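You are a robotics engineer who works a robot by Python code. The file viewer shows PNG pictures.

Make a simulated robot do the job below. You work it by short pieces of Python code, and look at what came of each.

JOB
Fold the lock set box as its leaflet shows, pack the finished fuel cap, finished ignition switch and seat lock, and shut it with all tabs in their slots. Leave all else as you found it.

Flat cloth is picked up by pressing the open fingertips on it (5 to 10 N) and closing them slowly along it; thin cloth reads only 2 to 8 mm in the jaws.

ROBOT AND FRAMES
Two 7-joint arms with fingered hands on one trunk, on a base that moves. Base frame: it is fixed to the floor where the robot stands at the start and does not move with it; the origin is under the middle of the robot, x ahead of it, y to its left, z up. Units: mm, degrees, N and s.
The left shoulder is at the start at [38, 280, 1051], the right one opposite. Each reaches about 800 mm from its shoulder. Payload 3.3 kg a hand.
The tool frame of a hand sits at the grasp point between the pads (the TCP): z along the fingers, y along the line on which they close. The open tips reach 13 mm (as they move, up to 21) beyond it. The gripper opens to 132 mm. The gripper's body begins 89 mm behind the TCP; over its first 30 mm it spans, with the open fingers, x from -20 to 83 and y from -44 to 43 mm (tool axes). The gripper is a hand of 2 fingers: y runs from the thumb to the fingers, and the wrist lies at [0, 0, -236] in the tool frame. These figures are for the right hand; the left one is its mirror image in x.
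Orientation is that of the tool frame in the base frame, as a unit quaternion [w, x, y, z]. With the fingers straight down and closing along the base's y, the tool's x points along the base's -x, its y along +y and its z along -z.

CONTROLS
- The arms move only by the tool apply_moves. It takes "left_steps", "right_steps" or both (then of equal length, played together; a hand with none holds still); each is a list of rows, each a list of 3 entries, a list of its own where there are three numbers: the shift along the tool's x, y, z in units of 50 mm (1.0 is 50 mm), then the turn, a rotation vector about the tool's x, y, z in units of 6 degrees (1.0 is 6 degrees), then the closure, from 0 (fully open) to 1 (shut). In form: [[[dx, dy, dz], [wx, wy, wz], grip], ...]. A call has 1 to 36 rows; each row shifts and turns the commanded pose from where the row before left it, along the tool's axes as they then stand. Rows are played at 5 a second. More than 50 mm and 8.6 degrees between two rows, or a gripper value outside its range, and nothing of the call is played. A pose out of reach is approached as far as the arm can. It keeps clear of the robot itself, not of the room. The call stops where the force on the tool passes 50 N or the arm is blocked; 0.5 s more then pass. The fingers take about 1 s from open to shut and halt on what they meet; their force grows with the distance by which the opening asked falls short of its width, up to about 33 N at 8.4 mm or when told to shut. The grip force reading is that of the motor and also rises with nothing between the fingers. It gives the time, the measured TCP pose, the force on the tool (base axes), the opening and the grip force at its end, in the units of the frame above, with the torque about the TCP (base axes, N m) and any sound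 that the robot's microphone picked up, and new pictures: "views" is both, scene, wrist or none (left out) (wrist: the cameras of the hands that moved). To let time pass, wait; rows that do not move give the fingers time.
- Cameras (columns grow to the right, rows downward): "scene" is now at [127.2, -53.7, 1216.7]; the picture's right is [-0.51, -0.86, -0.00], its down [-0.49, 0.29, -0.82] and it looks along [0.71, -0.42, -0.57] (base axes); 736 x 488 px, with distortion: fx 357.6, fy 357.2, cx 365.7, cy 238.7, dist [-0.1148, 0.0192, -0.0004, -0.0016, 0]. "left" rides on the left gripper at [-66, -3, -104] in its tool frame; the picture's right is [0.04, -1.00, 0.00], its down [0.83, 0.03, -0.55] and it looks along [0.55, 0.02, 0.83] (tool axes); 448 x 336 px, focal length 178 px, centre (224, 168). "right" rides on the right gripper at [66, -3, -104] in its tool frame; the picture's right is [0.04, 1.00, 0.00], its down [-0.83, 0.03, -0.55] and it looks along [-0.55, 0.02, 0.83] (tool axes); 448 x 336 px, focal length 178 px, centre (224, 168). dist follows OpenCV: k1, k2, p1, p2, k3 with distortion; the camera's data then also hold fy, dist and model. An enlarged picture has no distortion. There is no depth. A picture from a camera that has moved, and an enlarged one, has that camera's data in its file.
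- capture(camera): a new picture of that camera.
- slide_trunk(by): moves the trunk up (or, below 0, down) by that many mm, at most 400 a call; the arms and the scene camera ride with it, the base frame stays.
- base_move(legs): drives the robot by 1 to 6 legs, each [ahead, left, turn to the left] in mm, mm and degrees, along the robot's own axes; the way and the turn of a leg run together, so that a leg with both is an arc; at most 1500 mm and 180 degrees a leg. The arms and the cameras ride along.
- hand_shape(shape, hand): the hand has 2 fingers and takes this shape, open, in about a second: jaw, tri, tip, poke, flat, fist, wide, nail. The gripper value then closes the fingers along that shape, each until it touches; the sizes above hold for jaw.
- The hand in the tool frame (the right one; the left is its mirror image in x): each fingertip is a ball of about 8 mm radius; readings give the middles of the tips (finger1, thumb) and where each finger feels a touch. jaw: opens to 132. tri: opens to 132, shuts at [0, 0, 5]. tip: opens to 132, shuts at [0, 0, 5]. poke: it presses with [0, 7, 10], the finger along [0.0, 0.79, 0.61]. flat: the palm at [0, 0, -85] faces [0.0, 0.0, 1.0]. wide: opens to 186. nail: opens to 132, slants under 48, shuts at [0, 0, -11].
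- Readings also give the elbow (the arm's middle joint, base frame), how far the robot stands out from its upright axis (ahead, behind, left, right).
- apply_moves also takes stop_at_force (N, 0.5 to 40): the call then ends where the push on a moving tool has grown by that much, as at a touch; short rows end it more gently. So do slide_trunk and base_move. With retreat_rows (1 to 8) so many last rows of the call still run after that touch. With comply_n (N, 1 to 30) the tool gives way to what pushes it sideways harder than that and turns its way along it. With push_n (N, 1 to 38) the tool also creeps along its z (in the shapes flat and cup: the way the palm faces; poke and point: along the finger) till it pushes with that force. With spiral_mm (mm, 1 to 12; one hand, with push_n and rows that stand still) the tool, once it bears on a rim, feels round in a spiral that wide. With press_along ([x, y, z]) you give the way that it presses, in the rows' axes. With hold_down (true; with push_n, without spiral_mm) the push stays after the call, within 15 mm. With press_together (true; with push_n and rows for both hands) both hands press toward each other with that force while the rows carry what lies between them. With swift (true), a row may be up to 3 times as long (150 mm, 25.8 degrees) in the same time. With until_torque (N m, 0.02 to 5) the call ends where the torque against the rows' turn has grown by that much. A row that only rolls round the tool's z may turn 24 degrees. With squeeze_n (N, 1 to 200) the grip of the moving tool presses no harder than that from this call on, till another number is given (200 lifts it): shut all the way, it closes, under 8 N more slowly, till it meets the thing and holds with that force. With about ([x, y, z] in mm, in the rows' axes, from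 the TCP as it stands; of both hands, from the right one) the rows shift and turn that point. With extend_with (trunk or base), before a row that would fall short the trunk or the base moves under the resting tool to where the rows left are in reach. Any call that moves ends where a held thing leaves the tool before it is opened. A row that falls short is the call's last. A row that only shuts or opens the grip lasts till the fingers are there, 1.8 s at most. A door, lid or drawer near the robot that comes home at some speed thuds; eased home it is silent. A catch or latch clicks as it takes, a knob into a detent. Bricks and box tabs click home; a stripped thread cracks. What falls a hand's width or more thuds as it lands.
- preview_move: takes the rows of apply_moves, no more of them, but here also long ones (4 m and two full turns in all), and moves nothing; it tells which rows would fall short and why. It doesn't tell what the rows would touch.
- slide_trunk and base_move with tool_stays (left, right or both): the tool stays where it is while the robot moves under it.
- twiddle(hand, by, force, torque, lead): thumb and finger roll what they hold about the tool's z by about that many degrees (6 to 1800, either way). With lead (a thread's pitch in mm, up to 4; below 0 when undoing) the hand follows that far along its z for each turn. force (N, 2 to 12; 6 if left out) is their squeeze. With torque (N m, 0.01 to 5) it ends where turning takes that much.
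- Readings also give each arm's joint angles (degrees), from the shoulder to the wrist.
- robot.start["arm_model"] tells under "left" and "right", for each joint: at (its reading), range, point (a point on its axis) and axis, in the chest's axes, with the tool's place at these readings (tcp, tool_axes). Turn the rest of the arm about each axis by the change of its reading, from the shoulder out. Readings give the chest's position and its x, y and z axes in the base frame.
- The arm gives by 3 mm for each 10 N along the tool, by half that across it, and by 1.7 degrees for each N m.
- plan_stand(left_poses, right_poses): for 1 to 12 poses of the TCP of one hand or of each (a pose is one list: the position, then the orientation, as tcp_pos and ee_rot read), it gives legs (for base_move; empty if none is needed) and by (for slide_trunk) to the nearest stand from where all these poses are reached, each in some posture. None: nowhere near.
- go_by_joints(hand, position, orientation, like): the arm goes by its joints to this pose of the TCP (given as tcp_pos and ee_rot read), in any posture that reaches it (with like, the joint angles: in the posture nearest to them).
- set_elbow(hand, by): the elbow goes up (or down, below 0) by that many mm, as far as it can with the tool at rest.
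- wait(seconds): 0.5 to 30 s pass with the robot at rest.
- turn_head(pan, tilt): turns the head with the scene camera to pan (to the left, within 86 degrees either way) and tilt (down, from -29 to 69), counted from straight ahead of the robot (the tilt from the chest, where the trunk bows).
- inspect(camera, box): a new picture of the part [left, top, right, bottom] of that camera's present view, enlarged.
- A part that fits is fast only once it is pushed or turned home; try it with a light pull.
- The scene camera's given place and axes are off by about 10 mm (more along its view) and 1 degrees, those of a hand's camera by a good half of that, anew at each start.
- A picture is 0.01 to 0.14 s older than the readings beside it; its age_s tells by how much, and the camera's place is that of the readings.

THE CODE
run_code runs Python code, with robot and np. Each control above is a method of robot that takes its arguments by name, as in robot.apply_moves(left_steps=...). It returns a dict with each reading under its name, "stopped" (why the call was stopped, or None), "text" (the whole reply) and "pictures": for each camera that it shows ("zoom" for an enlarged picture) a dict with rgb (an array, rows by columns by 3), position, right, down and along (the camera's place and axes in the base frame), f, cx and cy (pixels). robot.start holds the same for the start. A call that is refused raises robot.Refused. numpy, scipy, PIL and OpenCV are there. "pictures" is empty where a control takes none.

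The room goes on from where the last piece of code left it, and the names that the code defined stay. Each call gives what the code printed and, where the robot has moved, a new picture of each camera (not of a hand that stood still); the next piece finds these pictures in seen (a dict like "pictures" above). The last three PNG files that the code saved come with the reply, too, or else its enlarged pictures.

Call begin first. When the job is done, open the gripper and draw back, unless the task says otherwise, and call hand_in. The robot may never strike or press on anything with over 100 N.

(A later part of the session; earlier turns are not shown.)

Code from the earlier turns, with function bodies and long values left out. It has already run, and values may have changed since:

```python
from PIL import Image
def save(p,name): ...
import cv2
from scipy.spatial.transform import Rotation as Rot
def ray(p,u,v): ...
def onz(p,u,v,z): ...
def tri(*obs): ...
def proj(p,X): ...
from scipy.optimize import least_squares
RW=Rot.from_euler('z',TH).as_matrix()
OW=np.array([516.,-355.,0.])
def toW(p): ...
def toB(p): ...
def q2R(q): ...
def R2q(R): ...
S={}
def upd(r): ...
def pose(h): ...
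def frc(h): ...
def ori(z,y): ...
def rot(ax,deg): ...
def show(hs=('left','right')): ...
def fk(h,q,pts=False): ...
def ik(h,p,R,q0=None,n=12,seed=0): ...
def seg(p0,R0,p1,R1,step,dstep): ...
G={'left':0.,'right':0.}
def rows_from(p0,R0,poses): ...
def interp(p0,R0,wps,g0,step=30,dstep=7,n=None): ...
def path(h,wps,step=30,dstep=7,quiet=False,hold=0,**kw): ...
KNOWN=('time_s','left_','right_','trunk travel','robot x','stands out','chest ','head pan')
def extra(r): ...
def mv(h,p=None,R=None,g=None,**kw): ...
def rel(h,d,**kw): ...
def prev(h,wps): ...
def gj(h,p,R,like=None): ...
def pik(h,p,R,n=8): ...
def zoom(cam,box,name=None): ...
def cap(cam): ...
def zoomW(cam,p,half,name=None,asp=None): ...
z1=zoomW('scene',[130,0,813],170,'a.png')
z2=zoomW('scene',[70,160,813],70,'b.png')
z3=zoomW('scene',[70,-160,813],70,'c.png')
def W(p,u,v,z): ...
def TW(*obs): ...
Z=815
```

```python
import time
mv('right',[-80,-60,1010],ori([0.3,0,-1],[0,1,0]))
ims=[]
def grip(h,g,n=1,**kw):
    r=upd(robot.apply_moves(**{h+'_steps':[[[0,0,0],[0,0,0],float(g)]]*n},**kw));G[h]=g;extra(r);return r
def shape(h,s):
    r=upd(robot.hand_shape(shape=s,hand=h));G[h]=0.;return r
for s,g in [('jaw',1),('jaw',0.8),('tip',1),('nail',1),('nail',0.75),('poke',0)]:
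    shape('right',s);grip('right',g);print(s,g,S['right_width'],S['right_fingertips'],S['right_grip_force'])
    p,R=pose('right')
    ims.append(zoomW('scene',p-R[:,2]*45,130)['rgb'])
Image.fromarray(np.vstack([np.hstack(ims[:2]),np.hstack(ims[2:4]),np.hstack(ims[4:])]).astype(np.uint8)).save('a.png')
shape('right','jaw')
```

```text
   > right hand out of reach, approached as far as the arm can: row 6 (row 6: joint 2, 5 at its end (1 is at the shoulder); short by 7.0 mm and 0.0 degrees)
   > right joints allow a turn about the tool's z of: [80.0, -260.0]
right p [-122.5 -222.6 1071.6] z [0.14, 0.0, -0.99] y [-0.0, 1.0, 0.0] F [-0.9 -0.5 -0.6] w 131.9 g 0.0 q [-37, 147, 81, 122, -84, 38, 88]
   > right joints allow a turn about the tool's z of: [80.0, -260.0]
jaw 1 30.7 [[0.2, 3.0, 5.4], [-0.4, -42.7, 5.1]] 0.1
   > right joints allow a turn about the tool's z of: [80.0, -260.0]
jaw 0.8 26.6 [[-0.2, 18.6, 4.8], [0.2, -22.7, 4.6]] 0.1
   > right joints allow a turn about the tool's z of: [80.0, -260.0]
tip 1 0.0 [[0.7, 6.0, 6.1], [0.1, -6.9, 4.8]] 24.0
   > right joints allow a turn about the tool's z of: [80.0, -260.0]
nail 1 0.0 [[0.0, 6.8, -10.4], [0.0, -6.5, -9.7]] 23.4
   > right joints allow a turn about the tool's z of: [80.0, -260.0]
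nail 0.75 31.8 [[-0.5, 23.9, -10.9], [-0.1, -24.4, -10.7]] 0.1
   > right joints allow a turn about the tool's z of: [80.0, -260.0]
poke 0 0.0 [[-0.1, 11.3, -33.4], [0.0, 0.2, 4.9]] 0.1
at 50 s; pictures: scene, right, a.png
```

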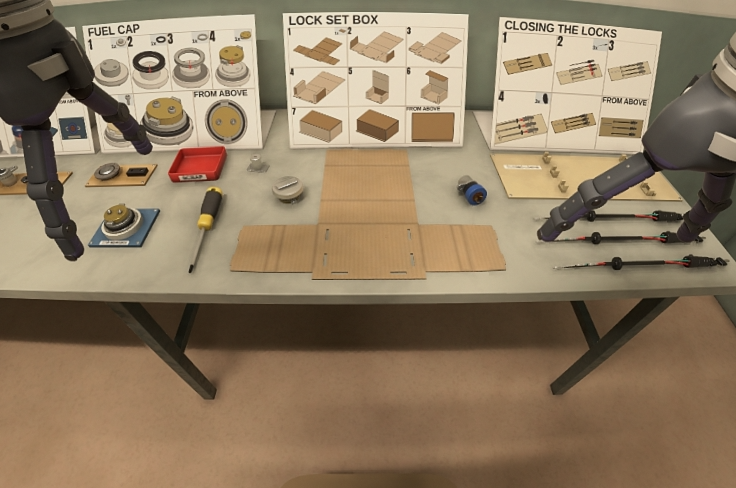

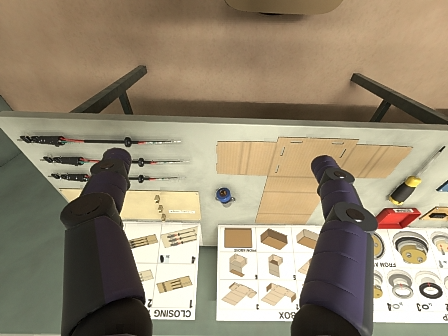

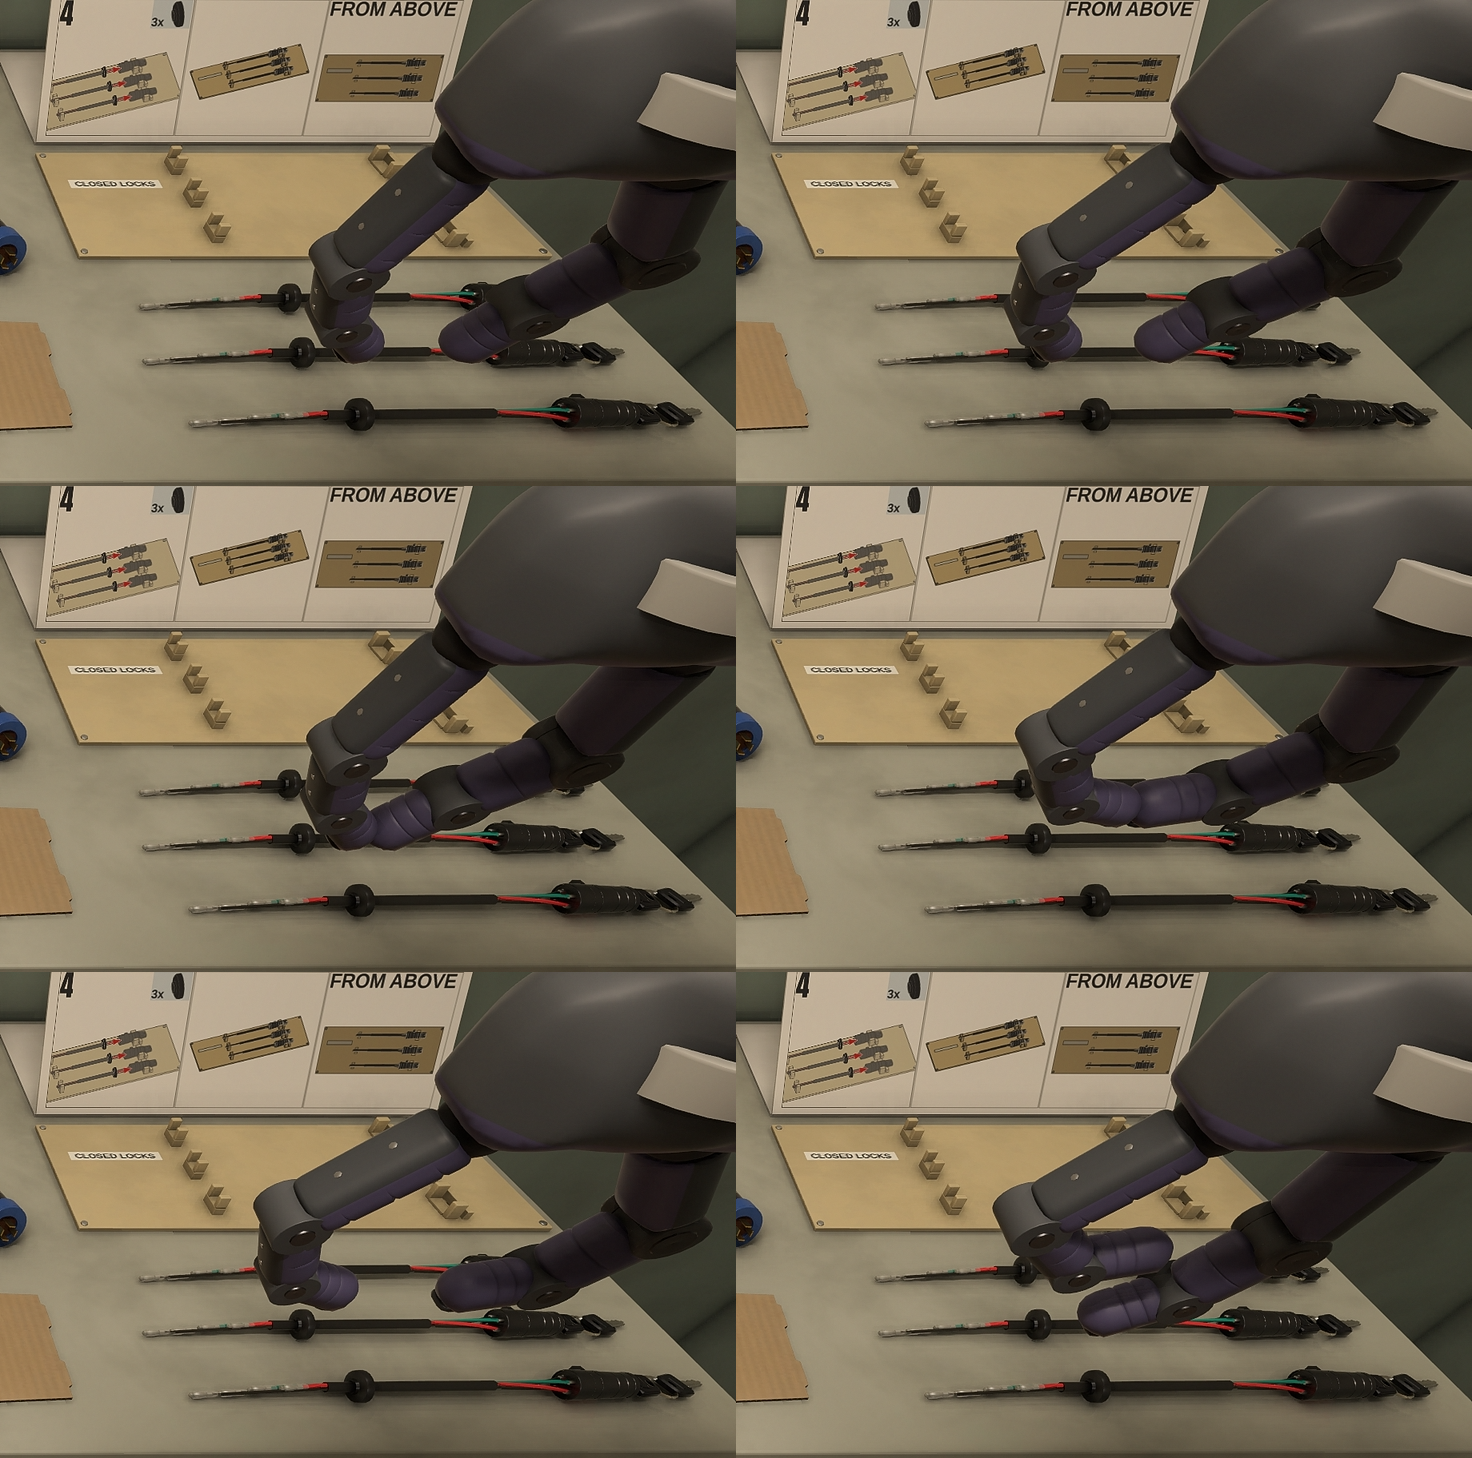

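```python
import copy
S0=copy.deepcopy(S)
def trystand(dx,dy,dz,items,n=6):
    c=S['chest position'];S['chest position']=(np.array(c)+RW@np.array([dx,dy,dz])).tolist()
    try:
        for nm,h,p,R in items:
            o=ik(h,np.array(p,float),R,n=n)
            print('  ',nm,' | '.join(f"{e:.0f} m{mg:.0f} {np.round(q).astype(int).tolist()} el{fk(h,q,True)[2][3].round().astype(int).tolist()}" for e,mg,q in o[:2] if e<3 or e==o[0][0]))
    finally: S['chest position']=c
items=[('drag','right',[90,-5,825],ori([0.6,0,-0.8],[0,1,0])),
('dragm','right',[90,-5,825],ori([0.6,0,-0.8],[0,-1,0])),
('holdA','right',[25,10,825],ori([0.45,0.45,-0.77],[-1,1,0])),
('holdB','right',[25,10,825],ori([0.45,0.45,-0.77],[1,-1,0])),
('pinch0','left',[-40,210,813],ori([1,0,0],[0,0,-1])),
('pinch180','left',[-40,110,833],ori([1,0,0],[0,0,1]))]
t=time.time()
for dx,dz in [(0,0),(0,-100),(40,-50),(-40,-100)]:
    print(dx,dz);trystand(dx,0,dz,items)
print(time.time()-t)
```

```text
0 0
   drag 0 m16 [53, -7, -50, 70, -43, -82, 2] el[-187, -221, 986] | 0 m15 [64, -8, -61, 62, -65, -70, 34] el[-160, -217, 1033]
   dragm 0 m14 [78, -9, -85, 60, -69, -48, -123] el[-143, -208, 1089] | 0 m12 [44, -11, -54, 73, 27, -84, 119] el[-220, -201, 955]
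   holdA 0 m34 [74, 16, -86, 94, -50, -34, 14] el[-145, -332, 1067]
   holdB 0 m22 [91, 12, -111, 96, -35, -26, -150] el[-129, -316, 1140] | 0 m8 [27, -15, -9, 92, -63, -78, 124] el[-276, -200, 912]
   pinch0 0 m3 [-6, 23, -57, 104, 59, 1, -169] el[-447, 371, 876] | 0 m0 [-26, -4, -13, 108, 9, 11, 172] el[-533, 253, 884]
   pinch180 0 m25 [-10, 2, -52, 101, 51, 6, -6] el[-467, 269, 865]
0 -100
   drag 0 m11 [53, -12, -49, 81, 15, -100, -54] el[-191, -198, 890] | 0 m10 [108, -13, -110, 70, -69, -14, 84] el[-149, -190, 1122]
   dragm 0 m11 [55, -12, -54, 79, 33, -100, 112] el[-188, -195, 896] | 0 m10 [109, -13, -111, 70, -68, -13, -96] el[-150, -189, 1124]
   holdA 0 m31 [99, 15, -97, 101, -53, -20, 37] el[-132, -327, 1086]
   holdB 0 m33 [105, 14, -104, 102, -47, -18, -139] el[-135, -322, 1109] | 0 m6 [35, -17, -34, 102, 48, -103, 40] el[-249, -180, 838]
   pinch0 0 m3 [-19, 13, -36, 129, 38, -10, 169] el[-504, 327, 777]
   pinch180 0 m22 [-10, 0, -56, 122, 54, -7, -27] el[-465, 256, 765]
40 -50
   drag 0 m16 [46, -7, -57, 89, 14, -99, -46] el[-170, -222, 908]
   dragm 0 m15 [49, -7, -65, 87, 37, -100, 118] el[-163, -219, 917] | 0 m10 [104, -13, -113, 80, -70, -21, -86] el[-105, -188, 1150]
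   holdA 0 m30 [91, 15, -97, 109, -54, -32, 39] el[-91, -329, 1093]
   holdB 0 m34 [96, 14, -104, 109, -48, -30, -138] el[-90, -324, 1117] | 0 m9 [23, -14, -39, 109, 47, -97, 43] el[-258, -193, 853]
   pinch0 0 m0 [-31, 8, -28, 123, 28, 4, 172] el[-520, 307, 847]
   pinch180 0 m26 [-18, 3, -56, 116, 52, 4, -19] el[-465, 272, 823]
-40 -100
   drag 0 m9 [101, -14, -100, 51, -70, -20, 64] el[-186, -182, 1089] | 0 m8 [62, -15, -32, 63, -44, -90, -10] el[-208, -190, 933]
   dragm 0 m9 [99, -14, -96, 50, -71, -24, -118] el[-184, -184, 1082] | 0 m7 [56, -16, -44, 68, 20, -92, 116] el[-225, -179, 910]
   holdA 0 m31 [96, 14, -94, 90, -53, -16, 28] el[-170, -320, 1074]
   holdB 0 m27 [105, 12, -107, 91, -43, -11, -145] el[-174, -312, 1110]
   pinch0 0 m2 [-15, 6, -27, 124, 29, -13, 170] el[-521, 298, 767]
   pinch180 0 m23 [-2, 0, -53, 117, 54, -12, -22] el[-464, 255, 762]
36.381686210632324
at 50 s; pictures: none, as the robot has not moved
```

```python
upd(robot.slide_trunk(by=-50)); show()
Rd=ori([0.55,0,-0.83],[0,1,0])
o=ik('right',np.array([70,-20,920.]),Rd,q0=np.array([100,-5,-100,70,-70,-20,70.]),n=6)
for e,mg,q in o: print(round(e),round(mg),q)
try:
    gj('right',[70,-20,920],Rd,like=[100,-5,-100,75,-65,-25,70])
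except robot.Refused as e: print(e)
```

```text
left p [ -81.7  262.7 1032.6] z [-0.0, 0.0, -1.0] y [-1.0, 0.0, 0.0] F [ 1.1 -0.1 -0.5] w 131.9 g 0.1 q [148, 28, -119, 101, -84, 46, -28]
right p [-122.  -224.1 1022.1] z [0.14, 0.0, -0.99] y [-0.0, 1.0, 0.0] F [0.1 0.  0.2] w 131.3 g 0.0 q [-33, 147, 77, 123, -80, 39, 89]
0 13 [ 121.9  -10.1 -113.4   79.8  -67.    -0.9   90.9]
0 3 [  58.7  -11.4  -48.5   87.8   24.2 -112.4  -63.4]
80 0 [102.9 -23.  147.    2.   65.9  56.9 172. ]
118 0 [-66.  147.   74.5 114.8 -46.9 -17.4  72.1]
153 0 [ 39.6 -23.  -13.9  99.4  84.  -89.3 172. ]
it found no way there; nothing moved
at 52 s; pictures: scene, right, left
```

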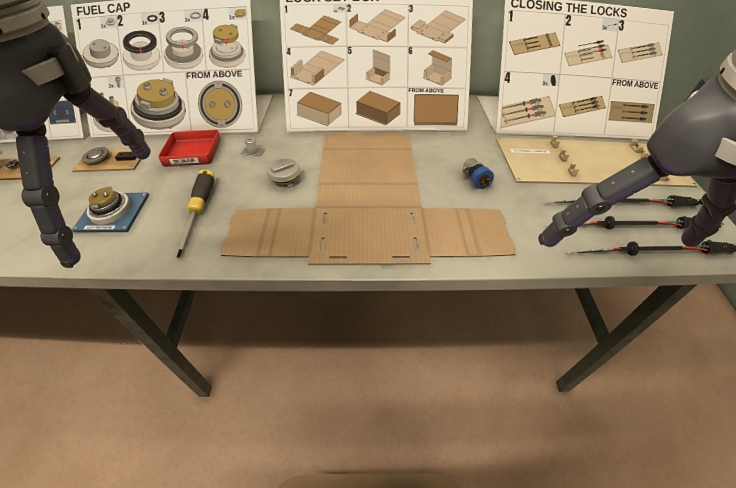

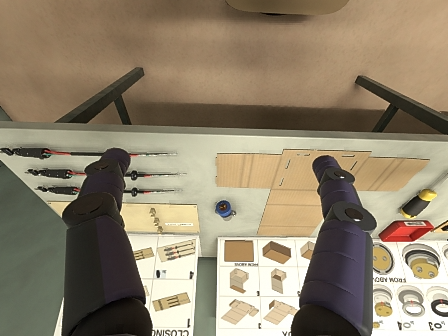

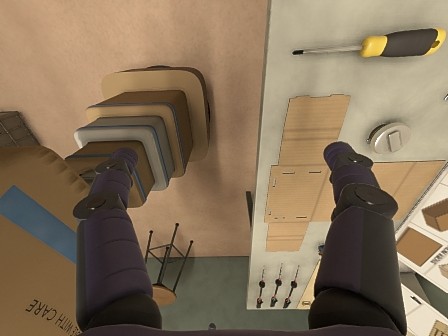

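```python
ok=False
for p,z in [([-130,-330,1030],[0.3,0,-1]),([-130,-480,1030],[0.3,-0.2,-1]),([-180,-600,1030],[0.3,-0.4,-1])]:
    R=ori(z,[0,1,0])
    o=ik('right',np.array(p,float),R,q0=np.array([140,40,-110,100,-70,30,70.]),n=3)
    print([(round(e),round(mg),q) for e,mg,q in o])
    o=[x for x in o if x[2][0]>60 and x[0]<3]
    if not o: continue
    try:
        gj('right',p,R,like=o[0][2]);ok=True;break
    except robot.Refused as e: print(e)
```

```text
[(0, 10, array([ -0.2, 134.8,  38.2, 133.9, -64. ,  35.1,  75.4])), (0, 2, array([ 164.2,   53.5, -117.7,  133.4,  -82.3,   34. ,   74.8]))]
it found no way there; nothing moved
[(0, 11, array([ 12.2, 135.9,   7.8, 123.7, -67.9,  27.5,  45.7])), (41, 0, array([ 170. ,   48.8, -147. ,  117.5,  -84. ,   23.2,   49.1]))]
[(0, 10, array([ 25.8, 136.8, -16.2, 119.2, -68.4,  17.5,  25.7])), (140, 0, array([ 160.8,   64.3, -147. ,   89.1,  -84. ,    3.9,   15.4]))]
at 52 s; pictures: scene
```

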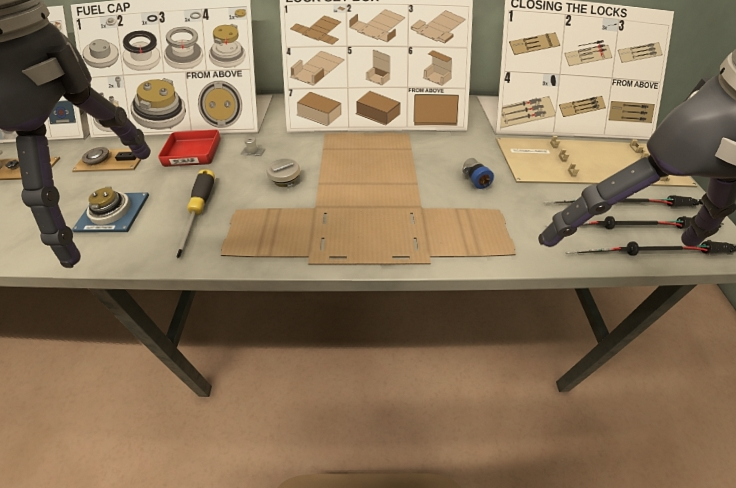

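```python
qs=[[-5,125,45,122,-65,20,70],[25,100,15,122,-55,0,60],[50,75,-12,122,-50,-10,55],[75,50,-45,120,-55,-15,55],[100,25,-80,112,-60,-15,60]]
for q in qs:
    p,R,P=fk('right',q,True);print(q,p,np.round(R[:,2],2).tolist(),np.round(R[:,1],2).tolist(),'elbow',P[3])
```

```text
[-5, 125, 45, 122, -65, 20, 70] [ -30.4 -338.1 1095.9] [0.6, 0.13, -0.79] [0.03, 0.98, 0.18] elbow [-367.4 -506.8 1282.5]
[25, 100, 15, 122, -55, 0, 60] [  17.  -419.9 1138. ] [0.89, 0.19, -0.41] [0.03, 0.89, 0.46] elbow [-409.6 -565.6 1167.9]
[50, 75, -12, 122, -50, -10, 55] [  64.5 -335.1 1120.8] [0.89, 0.41, -0.21] [-0.17, 0.72, 0.67] elbow [-335.9 -559.8 1068.6]
[75, 50, -45, 120, -55, -15, 55] [  58.  -129.6 1056.4] [0.64, 0.68, -0.35] [-0.35, 0.67, 0.65] elbow [-215.6 -489.9 1059.1]
[100, 25, -80, 112, -60, -15, 60] [  3.3   1.4 961.9] [0.42, 0.59, -0.69] [-0.51, 0.78, 0.36] elbow [-141.2 -377.1 1140.3]
at 52 s; pictures: none, as the robot has not moved
```

```python
def gq(h,q):
    p,R=fk(h,q);return gj(h,p,R,like=q)
for q in qs:
    try: gq('right',q)
    except robot.Refused as e: print(q,e);break
```

```text
right p [ -29.8 -339.9 1096.3] z [0.6, 0.13, -0.79] y [0.03, 0.98, 0.18] F [0.4 0.5 0.3] w 131.3 g 0.0 q [-4, 126, 45, 122, -65, 21, 70]
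right p [  18.3 -420.2 1136.2] z [0.89, 0.19, -0.41] y [0.02, 0.89, 0.46] F [ 0.2 -0.5  0.7] w 131.3 g 0.1 q [24, 100, 17, 122, -56, 0, 60]
right p [  63.9 -334.6 1119.1] z [0.89, 0.41, -0.22] y [-0.17, 0.72, 0.67] F [ 0.3  0.2 -1.3] w 131.2 g 0.1 q [4, 112, 2, 124, -5, -7, 66]
right p [  57.8 -130.2 1057.1] z [0.64, 0.68, -0.35] y [-0.35, 0.67, 0.66] F [ 0.6 -0.4 -0.8] w 131.2 g 0.1 q [75, 50, -45, 121, -55, -16, 56]
right p [  4.    3.9 960.4] z [0.42, 0.59, -0.68] y [-0.51, 0.78, 0.36] F [ 0.3  0.5 -0.7] w 131.2 g 0.0 q [98, 24, -77, 112, -63, -16, 61]
at 61 s; pictures: scene, right
```

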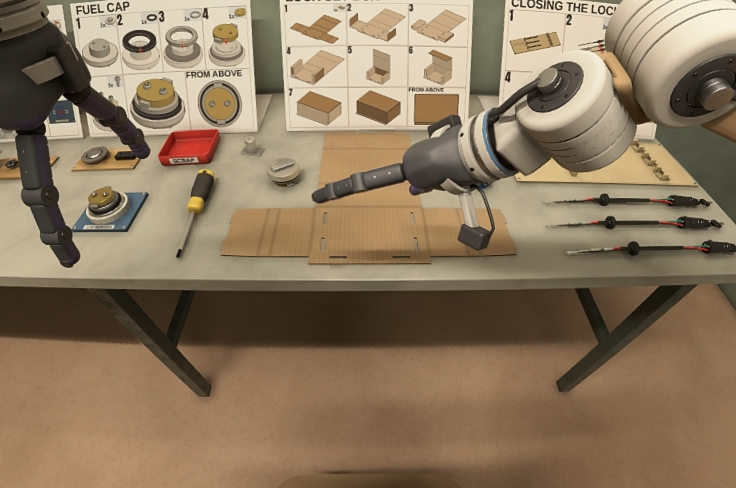

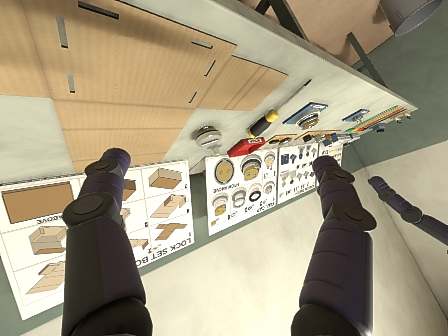

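```python
Rd=ori([0.5,0,-0.866],[0,1,0])
mv('right',[85,-5,860],Rd,g=0.3,hold=2)
print(S['right_fingertips'])
def tips(h):
    p,R=pose(h);return [p+R@np.array(t) for t in S[h+'_fingertips']]
r=mv('right',[85,-5,815],Rd,step=3,stop_at_force=2.5)
print(r['text']);print(tips('right'))
z=zoomW('scene',[70,0,813],120,'a.png')
```

```text
> right joints allow a turn about the tool's z of: [100.0, -80.0]
right p [ 84.8  -6.7 861.7] z [0.5, -0.0, -0.87] y [0.0, 1.0, -0.0] F [-0.9  0.3 -0.7] w 92.6 g 0.0 q [106, -12, -102, 64, -75, -12, 76]
[[-0.3, 54.0, 6.2], [0.8, -55.4, 4.7]]
   > right joints allow a turn about the tool's z of: [110.0, -70.0]
   > stopped in row 16 (right hand): the force on the tool changed by as much as was asked; the commanded pose now lies on the row's line, as far along as the tool got
right p [ 85.3  -3.9 816.8] z [0.5, -0.0, -0.87] y [0.0, 1.0, -0.0] F [0.3 0.7 0.1] w 92.7 g 0.1 q [100, -13, -105, 62, -71, -16, 75]
  STOPPED: stopped in row 16 (right hand): the force on the tool changed by as much as was asked; the commanded pose now lies on the row's line, as far along as the tool got
time_s: 67.8
left_tcp_pos: [520.9, -79.5, 1031.8]
left_ee_rot: [0.0, -0.588, 0.809, 0.0]
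left_force: [0.3, -0.8, 0.8]
left_moment: [-0.04, -0.05, 0.0]
left_width: 131.9
left_grip_force: 0.1
left_shape: jaw
left_fingertips: [[0.1, 73.5, 5.4], [-0.1, -75.5, 4.9]]
left_joint angles: [148.5, 28.2, -118.8, 100.7, -84.0, 46.0, -27.9]
left_elbow: [397.8, 100.3, 1314.1]
right_tcp_pos: [595.9, -385.1, 816.8]
right_ee_rot: [0.255, 0.152, 0.954, -0.041]
right_force: [0.5, 0.6, 0.1]
right_moment: [0.01, 0.01, -0.05]
right_width: 92.7
right_grip_force: 0.1
right_shape: jaw
right_fingertips: [[-0.3, 54.0, 6.2], [0.8, -55.4, 4.7]]
right_joint angles: [100.0, -12.9, -105.1, 61.9, -70.8, -15.8, 75.4]
right_elbow: [327.4, -490.8, 1122.7]
right joints allow a turn about the tool's z of: [110.0, -70.0]
trunk travel left (down, up): [-384.0, 377.0]
robot x, y, heading: [91.6, -216.0, -17.9]
stands out: [549.0, 307.0, 469.0, 341.0]
chest position: [105.9, -220.5, 1101.9]
chest axes: [[0.9502, -0.305, -0.0634], [0.3055, 0.9522, -0.0014], [0.0608, -0.0181, 0.998]]
head pan, tilt: [-0.1, 48.0]
stopped in row 16 (right hand): the force on the tool changed by as much as was asked; the commanded pose now lies on the row's line, as far along as the tool got
[array([ 88.8,  50.1, 811.5]), array([ 86.8, -59.3, 812.4])]
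at 68 s; pictures: scene, right, a.png
```

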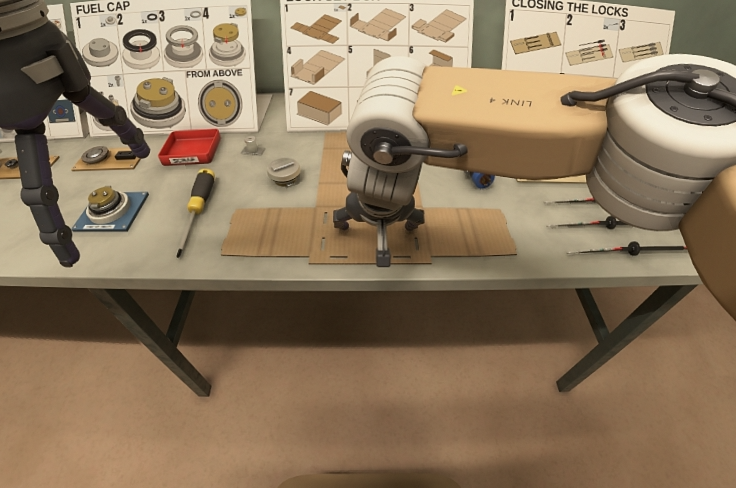

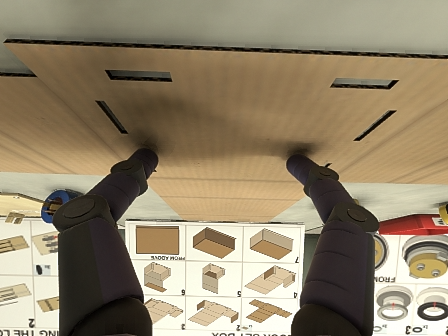

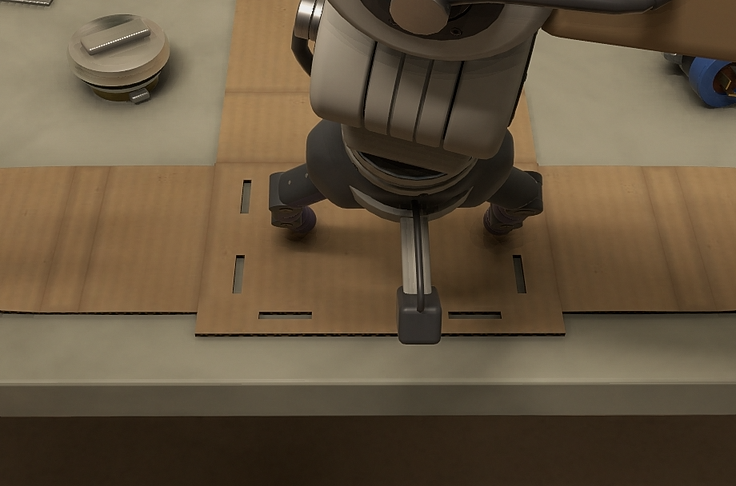

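```python
def still(h,n=4,**kw):
    return grip(h,G[h],n,**kw)
KNOWN=KNOWN+('right joints allow','left joints allow')
for i in range(6):
    p,R=pose('right')
    rows=rows_from(p,R,[(p+np.array([0,0,-1.]),R,0.3)])+[[[0,0,0],[0,0,0],0.3]]*4
    r=upd(robot.apply_moves(right_steps=rows));extra(r);print(pose('right')[0],frc('right'),tips('right'))
    if frc('right')[2]>4:break
print([k for k in r.keys()])
```

```text
[ 84.9  -4.9 817.9] [-0.  -1.3  1.6] [array([ 88. ,  49. , 813.4]), array([ 86.4, -60.3, 813.5])]
[ 85.3  -4.8 817.5] [-0.4 -0.5  3.2] [array([ 88.4,  49.1, 813.1]), array([ 86.8, -60.2, 813. ])]
[ 84.7  -5.1 817.3] [-2.2 -1.6  5. ] [array([ 87.7,  48.9, 813.1]), array([ 87.4, -59.7, 813.4])]
['stopped', 'text', 'time_s', 'left_tcp_pos', 'left_ee_rot', 'left_force', 'left_mean force', 'left_moment', 'left_width', 'left_grip_force', 'left_shape', 'left_fingertips', 'left_joint angles', 'left_elbow', 'right_tcp_pos', 'right_ee_rot', 'right_force', 'right_mean force', 'right_moment', 'right_width', 'right_grip_force', 'right_shape', 'right_fingertips', 'right_touch', 'right_joint angles', 'right_elbow', "right joints allow a turn about the tool's z of", 'trunk travel left (down, up)', 'robot x, y, heading', 'stands out', 'chest position', 'chest axes', 'head pan, tilt', 'pictures']
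at 71 s; pictures: scene
```

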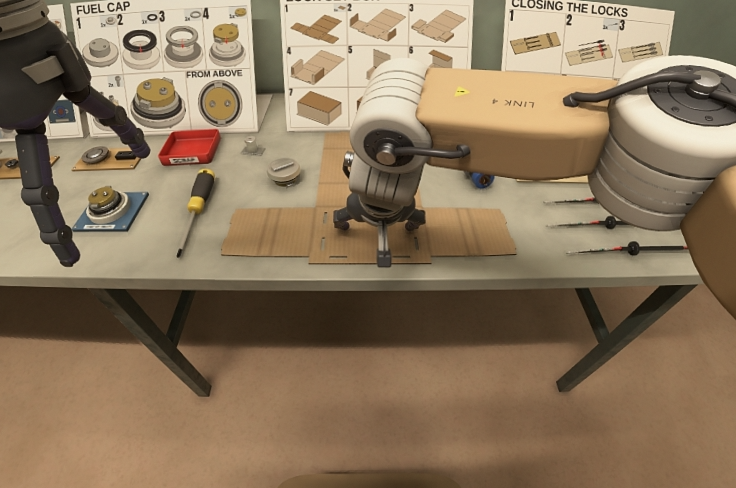

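```python
print(S['right_touch'])
p,R=pose('right')
r=rel('right',[-66,0,0],step=5,push_n=6,press_along=(R.T@np.array([0,0,-1.])).tolist())
print(tips('right'))
rel('right',[0,0,40],step=10)
z=zoomW('scene',[20,0,805],170,'a.png')
```

```text
[[4.6, 57.4, 14.4], None]
right p [ 19.5  -5.  814.8] z [0.5, 0.01, -0.86] y [0.0, 1.0, 0.01] F [1.8 1.8 5.1] w 97.1 g 0.1 q [99, -10, -101, 83, -80, -23, 94]
[array([ 22. ,  54.3, 812. ]), array([ 21.9, -61.3, 810.2])]
right p [ 20.   -4.7 853.8] z [0.5, 0.0, -0.87] y [0.0, 1.0, 0.0] F [0.3 0.2 0.4] w 89.0 g 0.1 q [108, -11, -104, 85, -78, -14, 97]
at 76 s; pictures: scene, right, a.png
```

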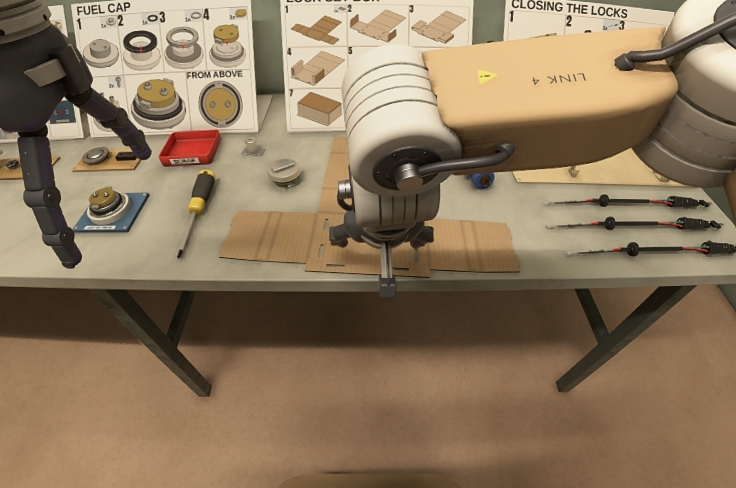

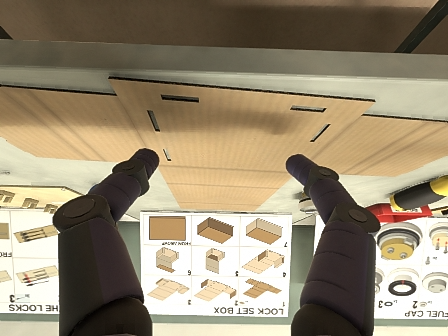

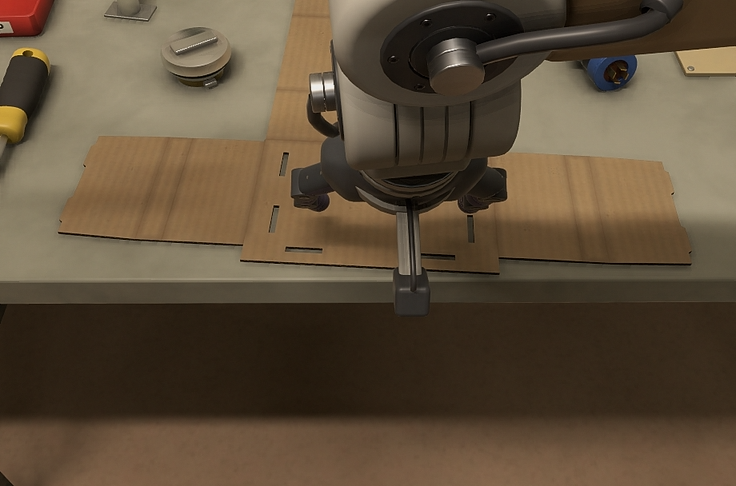

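```python
VIEWS=[]
def view(cam,p=(55,-5,805),halfmm=115):
    c=cap(cam);P=[proj(c,toB(np.array(p)+[a,b,0])) for a in(-halfmm*.65,halfmm*.65) for b in(-halfmm,halfmm)];P=np.array(P)
    H,Wd=c['rgb'].shape[:2];lo=np.clip(P.min(0),0,[Wd,H]);hi=np.clip(P.max(0),0,[Wd,H])
    z=zoom(cam,[lo[0],lo[1],hi[0],hi[1]]);z['cam']=cam;VIEWS.append(z);return z
def lookpose(h,target,dist,z,y):
    R=ori(z,y);s=1 if h=='right' else -1
    c=np.array([66*s,-3,-104.]);a=np.array([-0.55*s,0.02,0.83]);up=np.array([0.83*s,-0.03,0.55])
    d=a+0.35*up;d/=np.linalg.norm(d)
    return np.array(target)-R@(c+d*dist),R
T=[55,-5,805]
mv('right',[-20,-20,930],g=0)
for z,y,d in [([0.1,0.1,-1],[0,1,0],230),([0.1,0.3,-1],[-1,1,0],230),([0.1,0.2,-1],[-1,0,0],240),([0.4,0.3,-1],[-0.3,1,0],260)]:
    p,R=lookpose('right',T,d,z,y);print(p)
    mv('right',p,R,hold=2);view('right')
mv('right',[-60,-300,1000],ori([0.3,0.2,-1],[-0.5,1,0]))
for z,y,d in [([0.1,-0.2,-1],[-1,0,0],240),([0.1,-0.3,-1],[-1,-1,0],230),([0.1,-0.1,-1],[0,-1,0],230),([0.4,-0.3,-1],[-0.3,-1,0],260)]:
    p,R=lookpose('left',T,d,z,y);print(p)
    mv('left',p,R,hold=2);view('left')
mv('left',[-60,300,1000],ori([0.3,-0.2,-1],[-0.5,-1,0]))
for pan,tilt in [(25,35),(-25,35),(0,65),(0,48)]:
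    upd(robot.turn_head(pan=pan,tilt=tilt));view('scene')
def sheet(ims,name,cols=3,size=(448,336)):
    ims=[cv2.resize(np.asarray(i['rgb'] if isinstance(i,dict) else i).astype(np.uint8),size,interpolation=cv2.INTER_AREA) for i in ims]
    while len(ims)%cols: ims.append(np.zeros_like(ims[0]))
    Image.fromarray(np.vstack([np.hstack(ims[i:i+cols]) for i in range(0,len(ims),cols)])).save(name)
sheet(VIEWS,'a.png',4)
```

```text
right p [-20.  -20.1 930. ] z [0.5, 0.0, -0.87] y [0.0, 1.0, 0.0] F [-0.3  0.6  0. ] w 131.5 g 0.1 q [130, -8, -106, 102, -72, 2, 110]
[ 52.6 -15.9 923.8]
   > right hand out of reach, approached as far as the arm can: row 4 (row 4: the arm would meet the robot's body; short by 8.0 mm and 3.0 degrees)
right p [ 44.3 -15.1 924.3] z [0.14, 0.09, -0.99] y [-0.02, 1.0, 0.08] F [-0.4 -0.4  0.1] w 131.5 g 0.1 q [122, -14, -119, 54, -68, 37, 72]
[ 49.4 -32.  921.1]
right p [ 49.1 -32.8 920. ] z [0.1, 0.28, -0.95] y [-0.73, 0.68, 0.13] F [-0.5 -0.3 -0.4] w 131.5 g 0.1 q [124, 1, -122, 71, -47, 37, 36]
[ 41.6 -23.3 931.8]
right p [ 41.9 -23.3 933.1] z [0.09, 0.2, -0.98] y [-1.0, 0.02, -0.09] F [ 0.8  0.4 -0.1] w 131.5 g 0.1 q [130, -7, -133, 69, -39, 46, 2]
[  3.6 -43.6 938.3]
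right p [  2.6 -43.4 938.5] z [0.36, 0.27, -0.89] y [-0.34, 0.93, 0.14] F [ 0.2 -0.7 -0.4] w 131.5 g 0.0 q [128, 12, -109, 105, -55, 6, 79]
right p [ -59.1 -300.8  999.8] z [0.28, 0.2, -0.94] y [-0.46, 0.89, 0.05] F [ 0.2 -0.2  0.6] w 131.5 g 0.1 q [149, 55, -117, 121, -73, 26, 41]
[ 41.6  13.3 931.8]
left p [ 41.6  12.6 931.9] z [0.1, -0.2, -0.98] y [-1.0, -0.01, -0.1] F [ 0.6  0.8 -0.6] w 131.9 g 0.0 q [124, -8, -120, 61, -58, 41, -12]
[ 49.4  22.  921.1]
left p [ 50.   21.8 922.6] z [0.1, -0.28, -0.95] y [-0.72, -0.68, 0.13] F [ 0.6 -0.5  0.2] w 131.9 g 0.0 q [116, 0, -106, 61, -67, 29, 23]
[ 52.6   5.9 923.8]
   > left hand out of reach, approached as far as the arm can: row 6 (row 6: the arm would meet the robot's body; short by 1.0 mm and 4.0 degrees)
left p [ 50.3  10.9 922.3] z [0.11, -0.14, -0.98] y [-0.19, -0.97, 0.12] F [-0.3 -0.2 -0.3] w 131.9 g 0.1 q [118, -15, -114, 45, -73, 36, 53]
[  3.6  33.6 938.3]
left p [  3.7  32.7 937.7] z [0.36, -0.27, -0.89] y [-0.35, -0.93, 0.14] F [-0.3  0.1 -0.9] w 131.9 g 0.0 q [119, 12, -98, 101, -67, 2, 74]
left p [ -59.2  299.7 1000.5] z [0.28, -0.19, -0.94] y [-0.46, -0.89, 0.04] F [-0.  -0.3  0.1] w 131.9 g 0.0 q [148, 54, -116, 120, -74, 26, 40]
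at 106 s; pictures: scene, right, left, a.png
```

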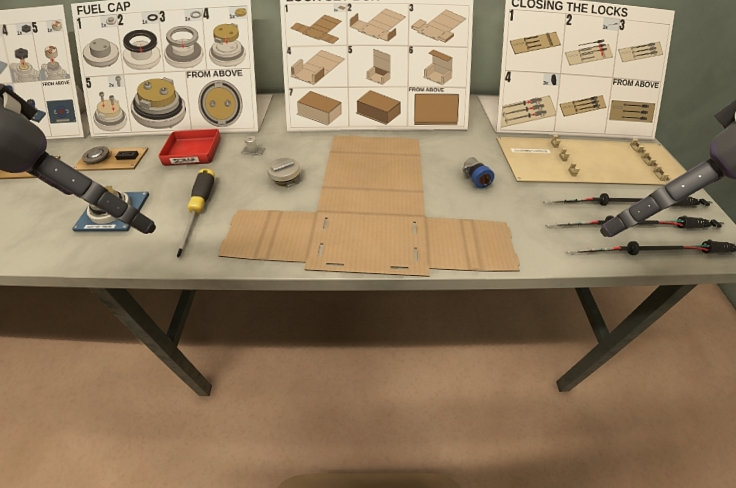

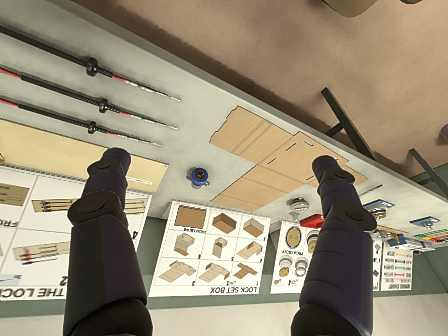

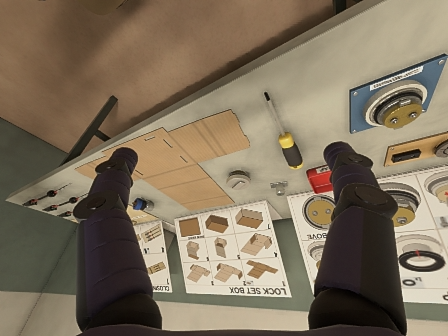

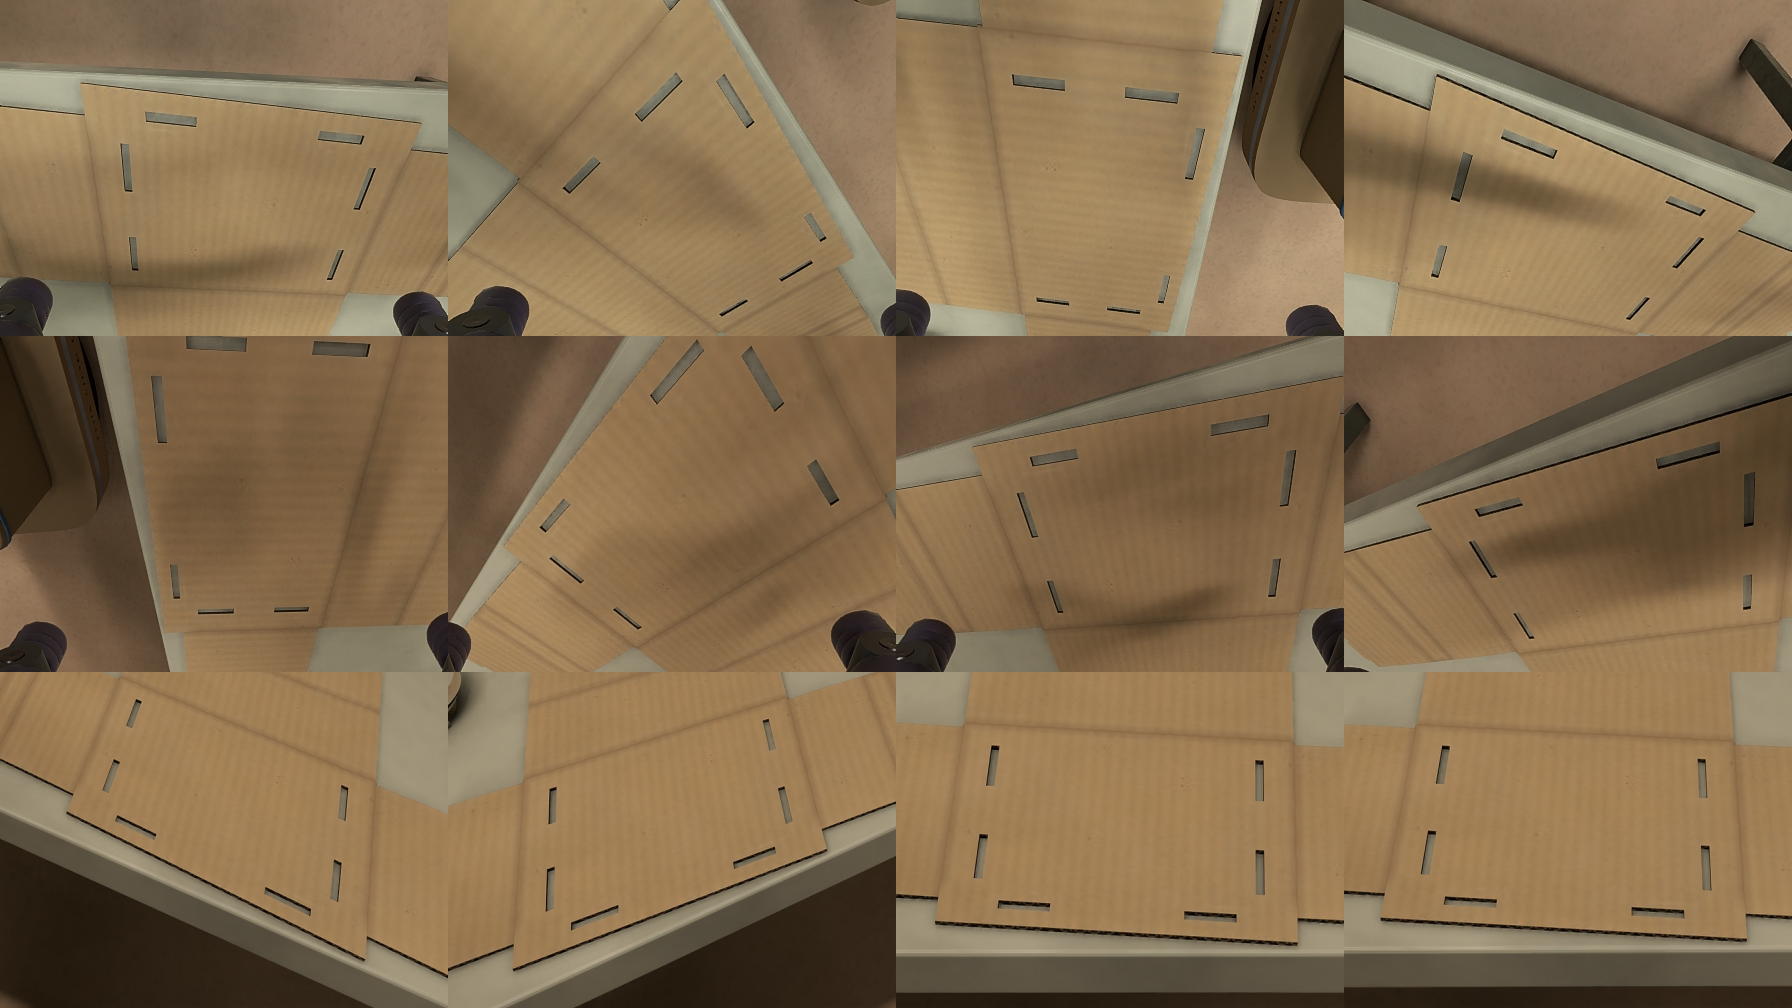

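```python
def projN(p,X):
    X=np.asarray(X,float)-np.array(p['position']);x=X@np.array(p['right']);y=X@np.array(p['down']);z=X@np.array(p['along']);x=x/z;y=y/z
    if p.get('dist') is not None:
        k1,k2,p1,p2,k3=p['dist'];r2=x*x+y*y;s=1+k1*r2+k2*r2*r2+k3*r2**3
        x,y=x*s+2*p1*x*y+p2*(r2+2*x*x),y*s+p1*(r2+2*y*y)+2*p2*x*y
    return np.stack([p['f']*x+p['cx'],p.get('fy',p['f'])*y+p['cy']],-1)
def WB(X): return np.asarray(X,float)@RW.T+OW
def rect(p,xr,yr,z,s=3):
    xs=np.arange(xr[1],xr[0],-1/s);ys=np.arange(yr[1],yr[0],-1/s)
    X,Y=np.meshgrid(xs,ys,indexing='ij');uv=projN(p,WB(np.stack([X,Y,np.full_like(X,z)],-1))).astype(np.float32)
    return cv2.remap(np.asarray(p['rgb']).astype(np.uint8),uv[...,0],uv[...,1],cv2.INTER_LINEAR),X,Y
from scipy import ndimage as ndi
def slots(p,xr=(-40,160),yr=(-130,120),z=805):
    im,X,Y=rect(p,xr,yr,z);f=im.astype(float)+1
    ch=(f[...,0]-f[...,2])/f.sum(-1);v=f.sum(-1)
    medc=cv2.medianBlur(np.clip(ch*800,0,255).astype(np.uint8),61)/800;medv=cv2.medianBlur((v/3).astype(np.uint8),61)*3.
    m=((ch<medc*0.72)|(v<medv*0.6))&(medc>0.1)
    m=ndi.binary_closing(m,iterations=2);lab,n=ndi.label(m);out=[]
    for i in range(1,n+1):
        k=lab==i;a=k.sum()/9
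        if 70<a<230:
            P=np.c_[X[k],Y[k]];ev=np.sqrt(np.linalg.eigvalsh(np.cov(P.T))*12)
            if 23<ev[1]<34 and ev[0]<8: out.append((P.mean(0),ev))
    return out,im
ims=[];DET=[]
for v in VIEWS:
    o,im=slots(v);ims.append(im);DET.append(o);print(v['cam'],[(c.round(1).tolist()) for c,e in o])
sheet(ims,'a.png',4,(375,300))
```

```text
right [[102.4, 79.6], [94.0, -72.1], [42.8, 83.0], [34.8, -68.8], [12.8, 58.3], [7.5, -40.8]]
right [[103.5, 79.8], [95.7, -71.1], [44.4, 83.2], [36.3, -67.8], [14.0, 58.8], [8.9, -39.8]]
right [[103.3, 80.9], [94.8, -70.1], [43.9, 84.1], [35.1, -66.9], [13.7, 59.5], [8.1, -39.1]]
right [[100.1, 77.2], [92.6, -72.9], [41.2, 80.8], [34.0, -69.6], [11.6, 56.5], [6.6, -41.9]]
left [[108.3, 87.9], [97.9, -63.1], [38.5, -58.8], [18.0, 67.6], [11.7, -30.5]]
left [[103.5, 90.6], [92.4, -58.6], [44.4, 94.6], [33.9, -54.5], [14.0, 70.3], [7.6, -26.8]]
left [[98.4, 88.0], [87.7, -62.0], [39.4, 92.0], [29.0, -58.0], [9.1, 67.8], [2.4, -30.2]]
left [[97.2, 89.3], [86.4, -59.2], [39.1, 93.2], [28.4, -55.5], [8.6, 68.9], [2.0, -27.9]]
scene [[107.0, 71.7], [97.7, -80.4], [47.3, 74.8], [38.7, -77.4], [20.0, 104.1], [17.0, 49.9], [11.5, -49.6]]
scene [[96.4, 71.8], [87.4, -81.3], [36.4, 75.0], [27.7, -78.2], [9.0, 104.2], [5.8, 49.9], [0.1, -50.0]]
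scene [[101.2, 68.4], [91.4, -83.8], [41.5, 71.8], [31.9, -80.5], [11.2, 47.0], [5.0, -52.3]]
scene [[101.5, 69.5], [92.1, -83.0], [41.7, 72.7], [32.7, -79.8], [11.4, 47.9], [5.5, -51.7]]
at 106 s; pictures: a.png
```

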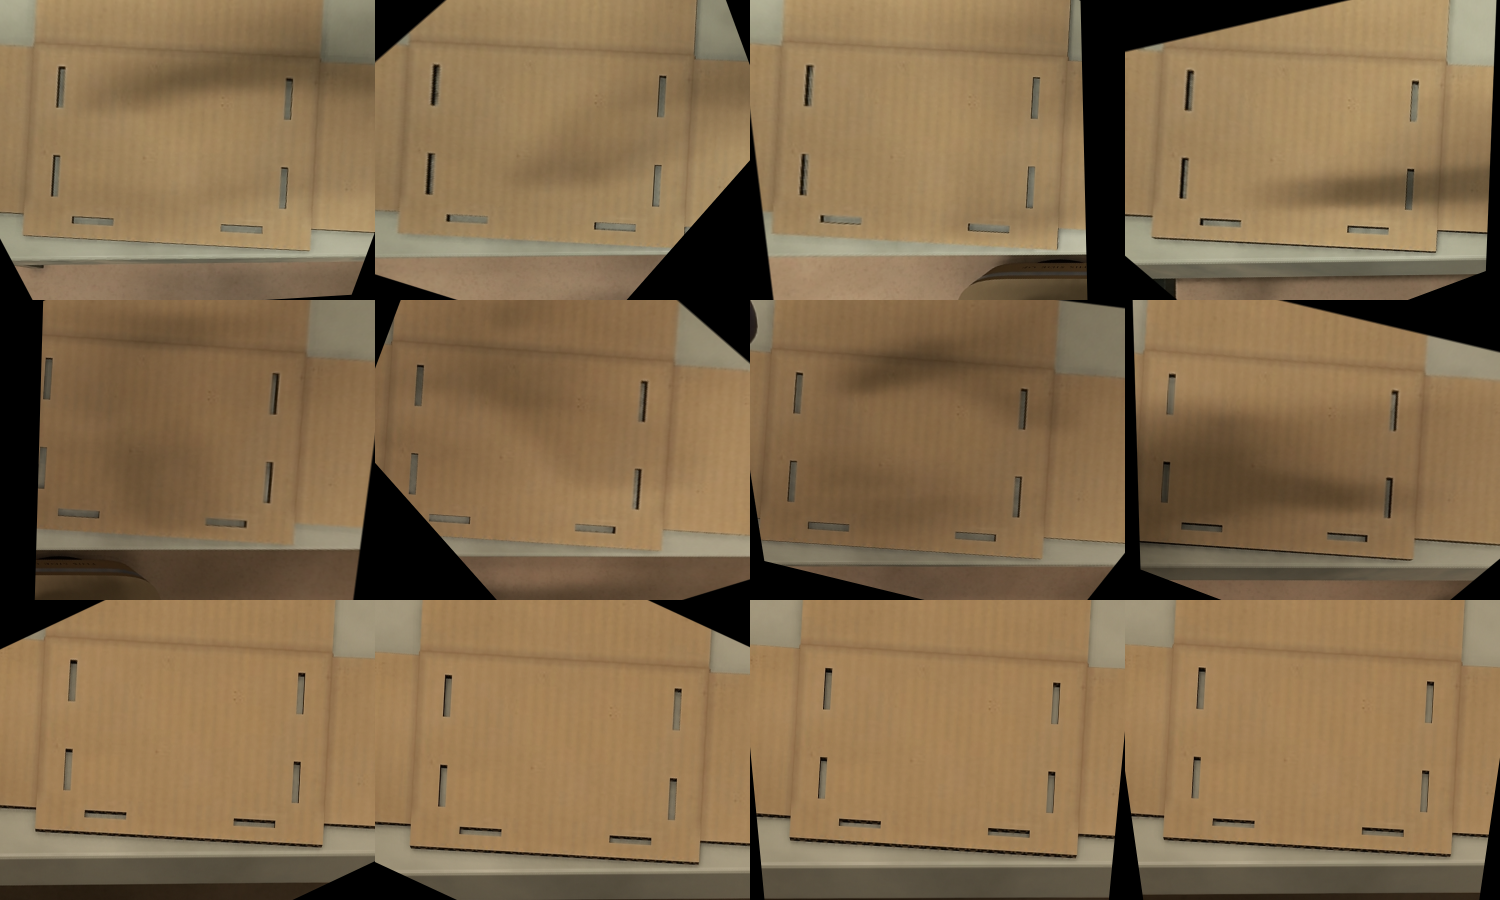

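```python
P0=np.array([[102,80],[93,-71],[42,83],[34,-68],[12,58],[6,-40.]])
OBS=[]
for v,o in zip(VIEWS,DET):
    C=np.array([c for c,e in o]);off={'right':[0,0],'left':[-3,9],'scene':[0,-10]}[v['cam']]
    for c in C:
        d=np.linalg.norm(P0+off-c,axis=1)
        if d.min()<14: OBS.append((v,int(d.argmin()),projN(v,WB([c[0],c[1],805]))))
def corr(p,x):
    q=dict(p);M=np.column_stack([p['right'],p['down'],p['along']]).astype(float)
    q['position']=np.array(p['position'])+M@x[:3];M2=M@Rot.from_rotvec(np.radians(x[3:6])).as_matrix()
    q['right'],q['down'],q['along']=M2.T;return q
ci={'right':0,'left':1,'scene':2}
def res(x):
    pts=x[18:30].reshape(6,2);z=x[30];r=[]
    for v,i,uv in OBS:
        k=ci[v['cam']];q=corr(v,x[6*k:6*k+6]);r+=list((toW(onz(q,*uv,z))[:2]-pts[i])/1.0)
    pr=np.r_[[4]*3,[.5]*3,[4]*3,[.5]*3,[8]*3,[1]*3]
    return np.r_[r,x[:18]/pr,(z-805)/1.]
o=least_squares(res,np.r_[np.zeros(18),P0.ravel(),805])
x=o.x;print(np.round(x[:18].reshape(3,6),2).tolist(),x[18:30].reshape(6,2),x[30]);print('rms',np.sqrt((o.fun[:2*len(OBS)]**2).mean()))
for v in VIEWS: print(v['cam'],np.mean([o.fun[2*j:2*j+2] for j,ob in enumerate(OBS) if ob[0] is v],0))
CAL={k:x[6*i:6*i+6] for k,i in ci.items()}
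```

```text
[[1.03, -2.99, -0.67, -0.59, 0.16, 0.3], [-5.01, 2.98, 2.15, -0.35, 0.05, -0.64], [-17.44, 2.29, -0.17, 0.17, 0.4, -0.14]] [[103.   83. ]
 [ 94.  -70.2]
 [ 43.   86.4]
 [ 34.1 -66.7]
 [ 12.3  61.5]
 [  6.6 -38.4]] 802.6074927435307
rms 0.4714893663954918
right [ 0.6 -0.2]
right [0.5 0.5]
right [-0.9 -0.4]
right [-0.4 -0.9]
left [-0.9  0.5]
left [0.5 0.7]
left [ 0.1 -0.2]
left [0.4 0. ]
scene [0.2 0.1]
scene [0.  0.3]
scene [-0.  -0.2]
scene [-0.1 -0.1]
at 106 s; pictures: none, as the robot has not moved
```

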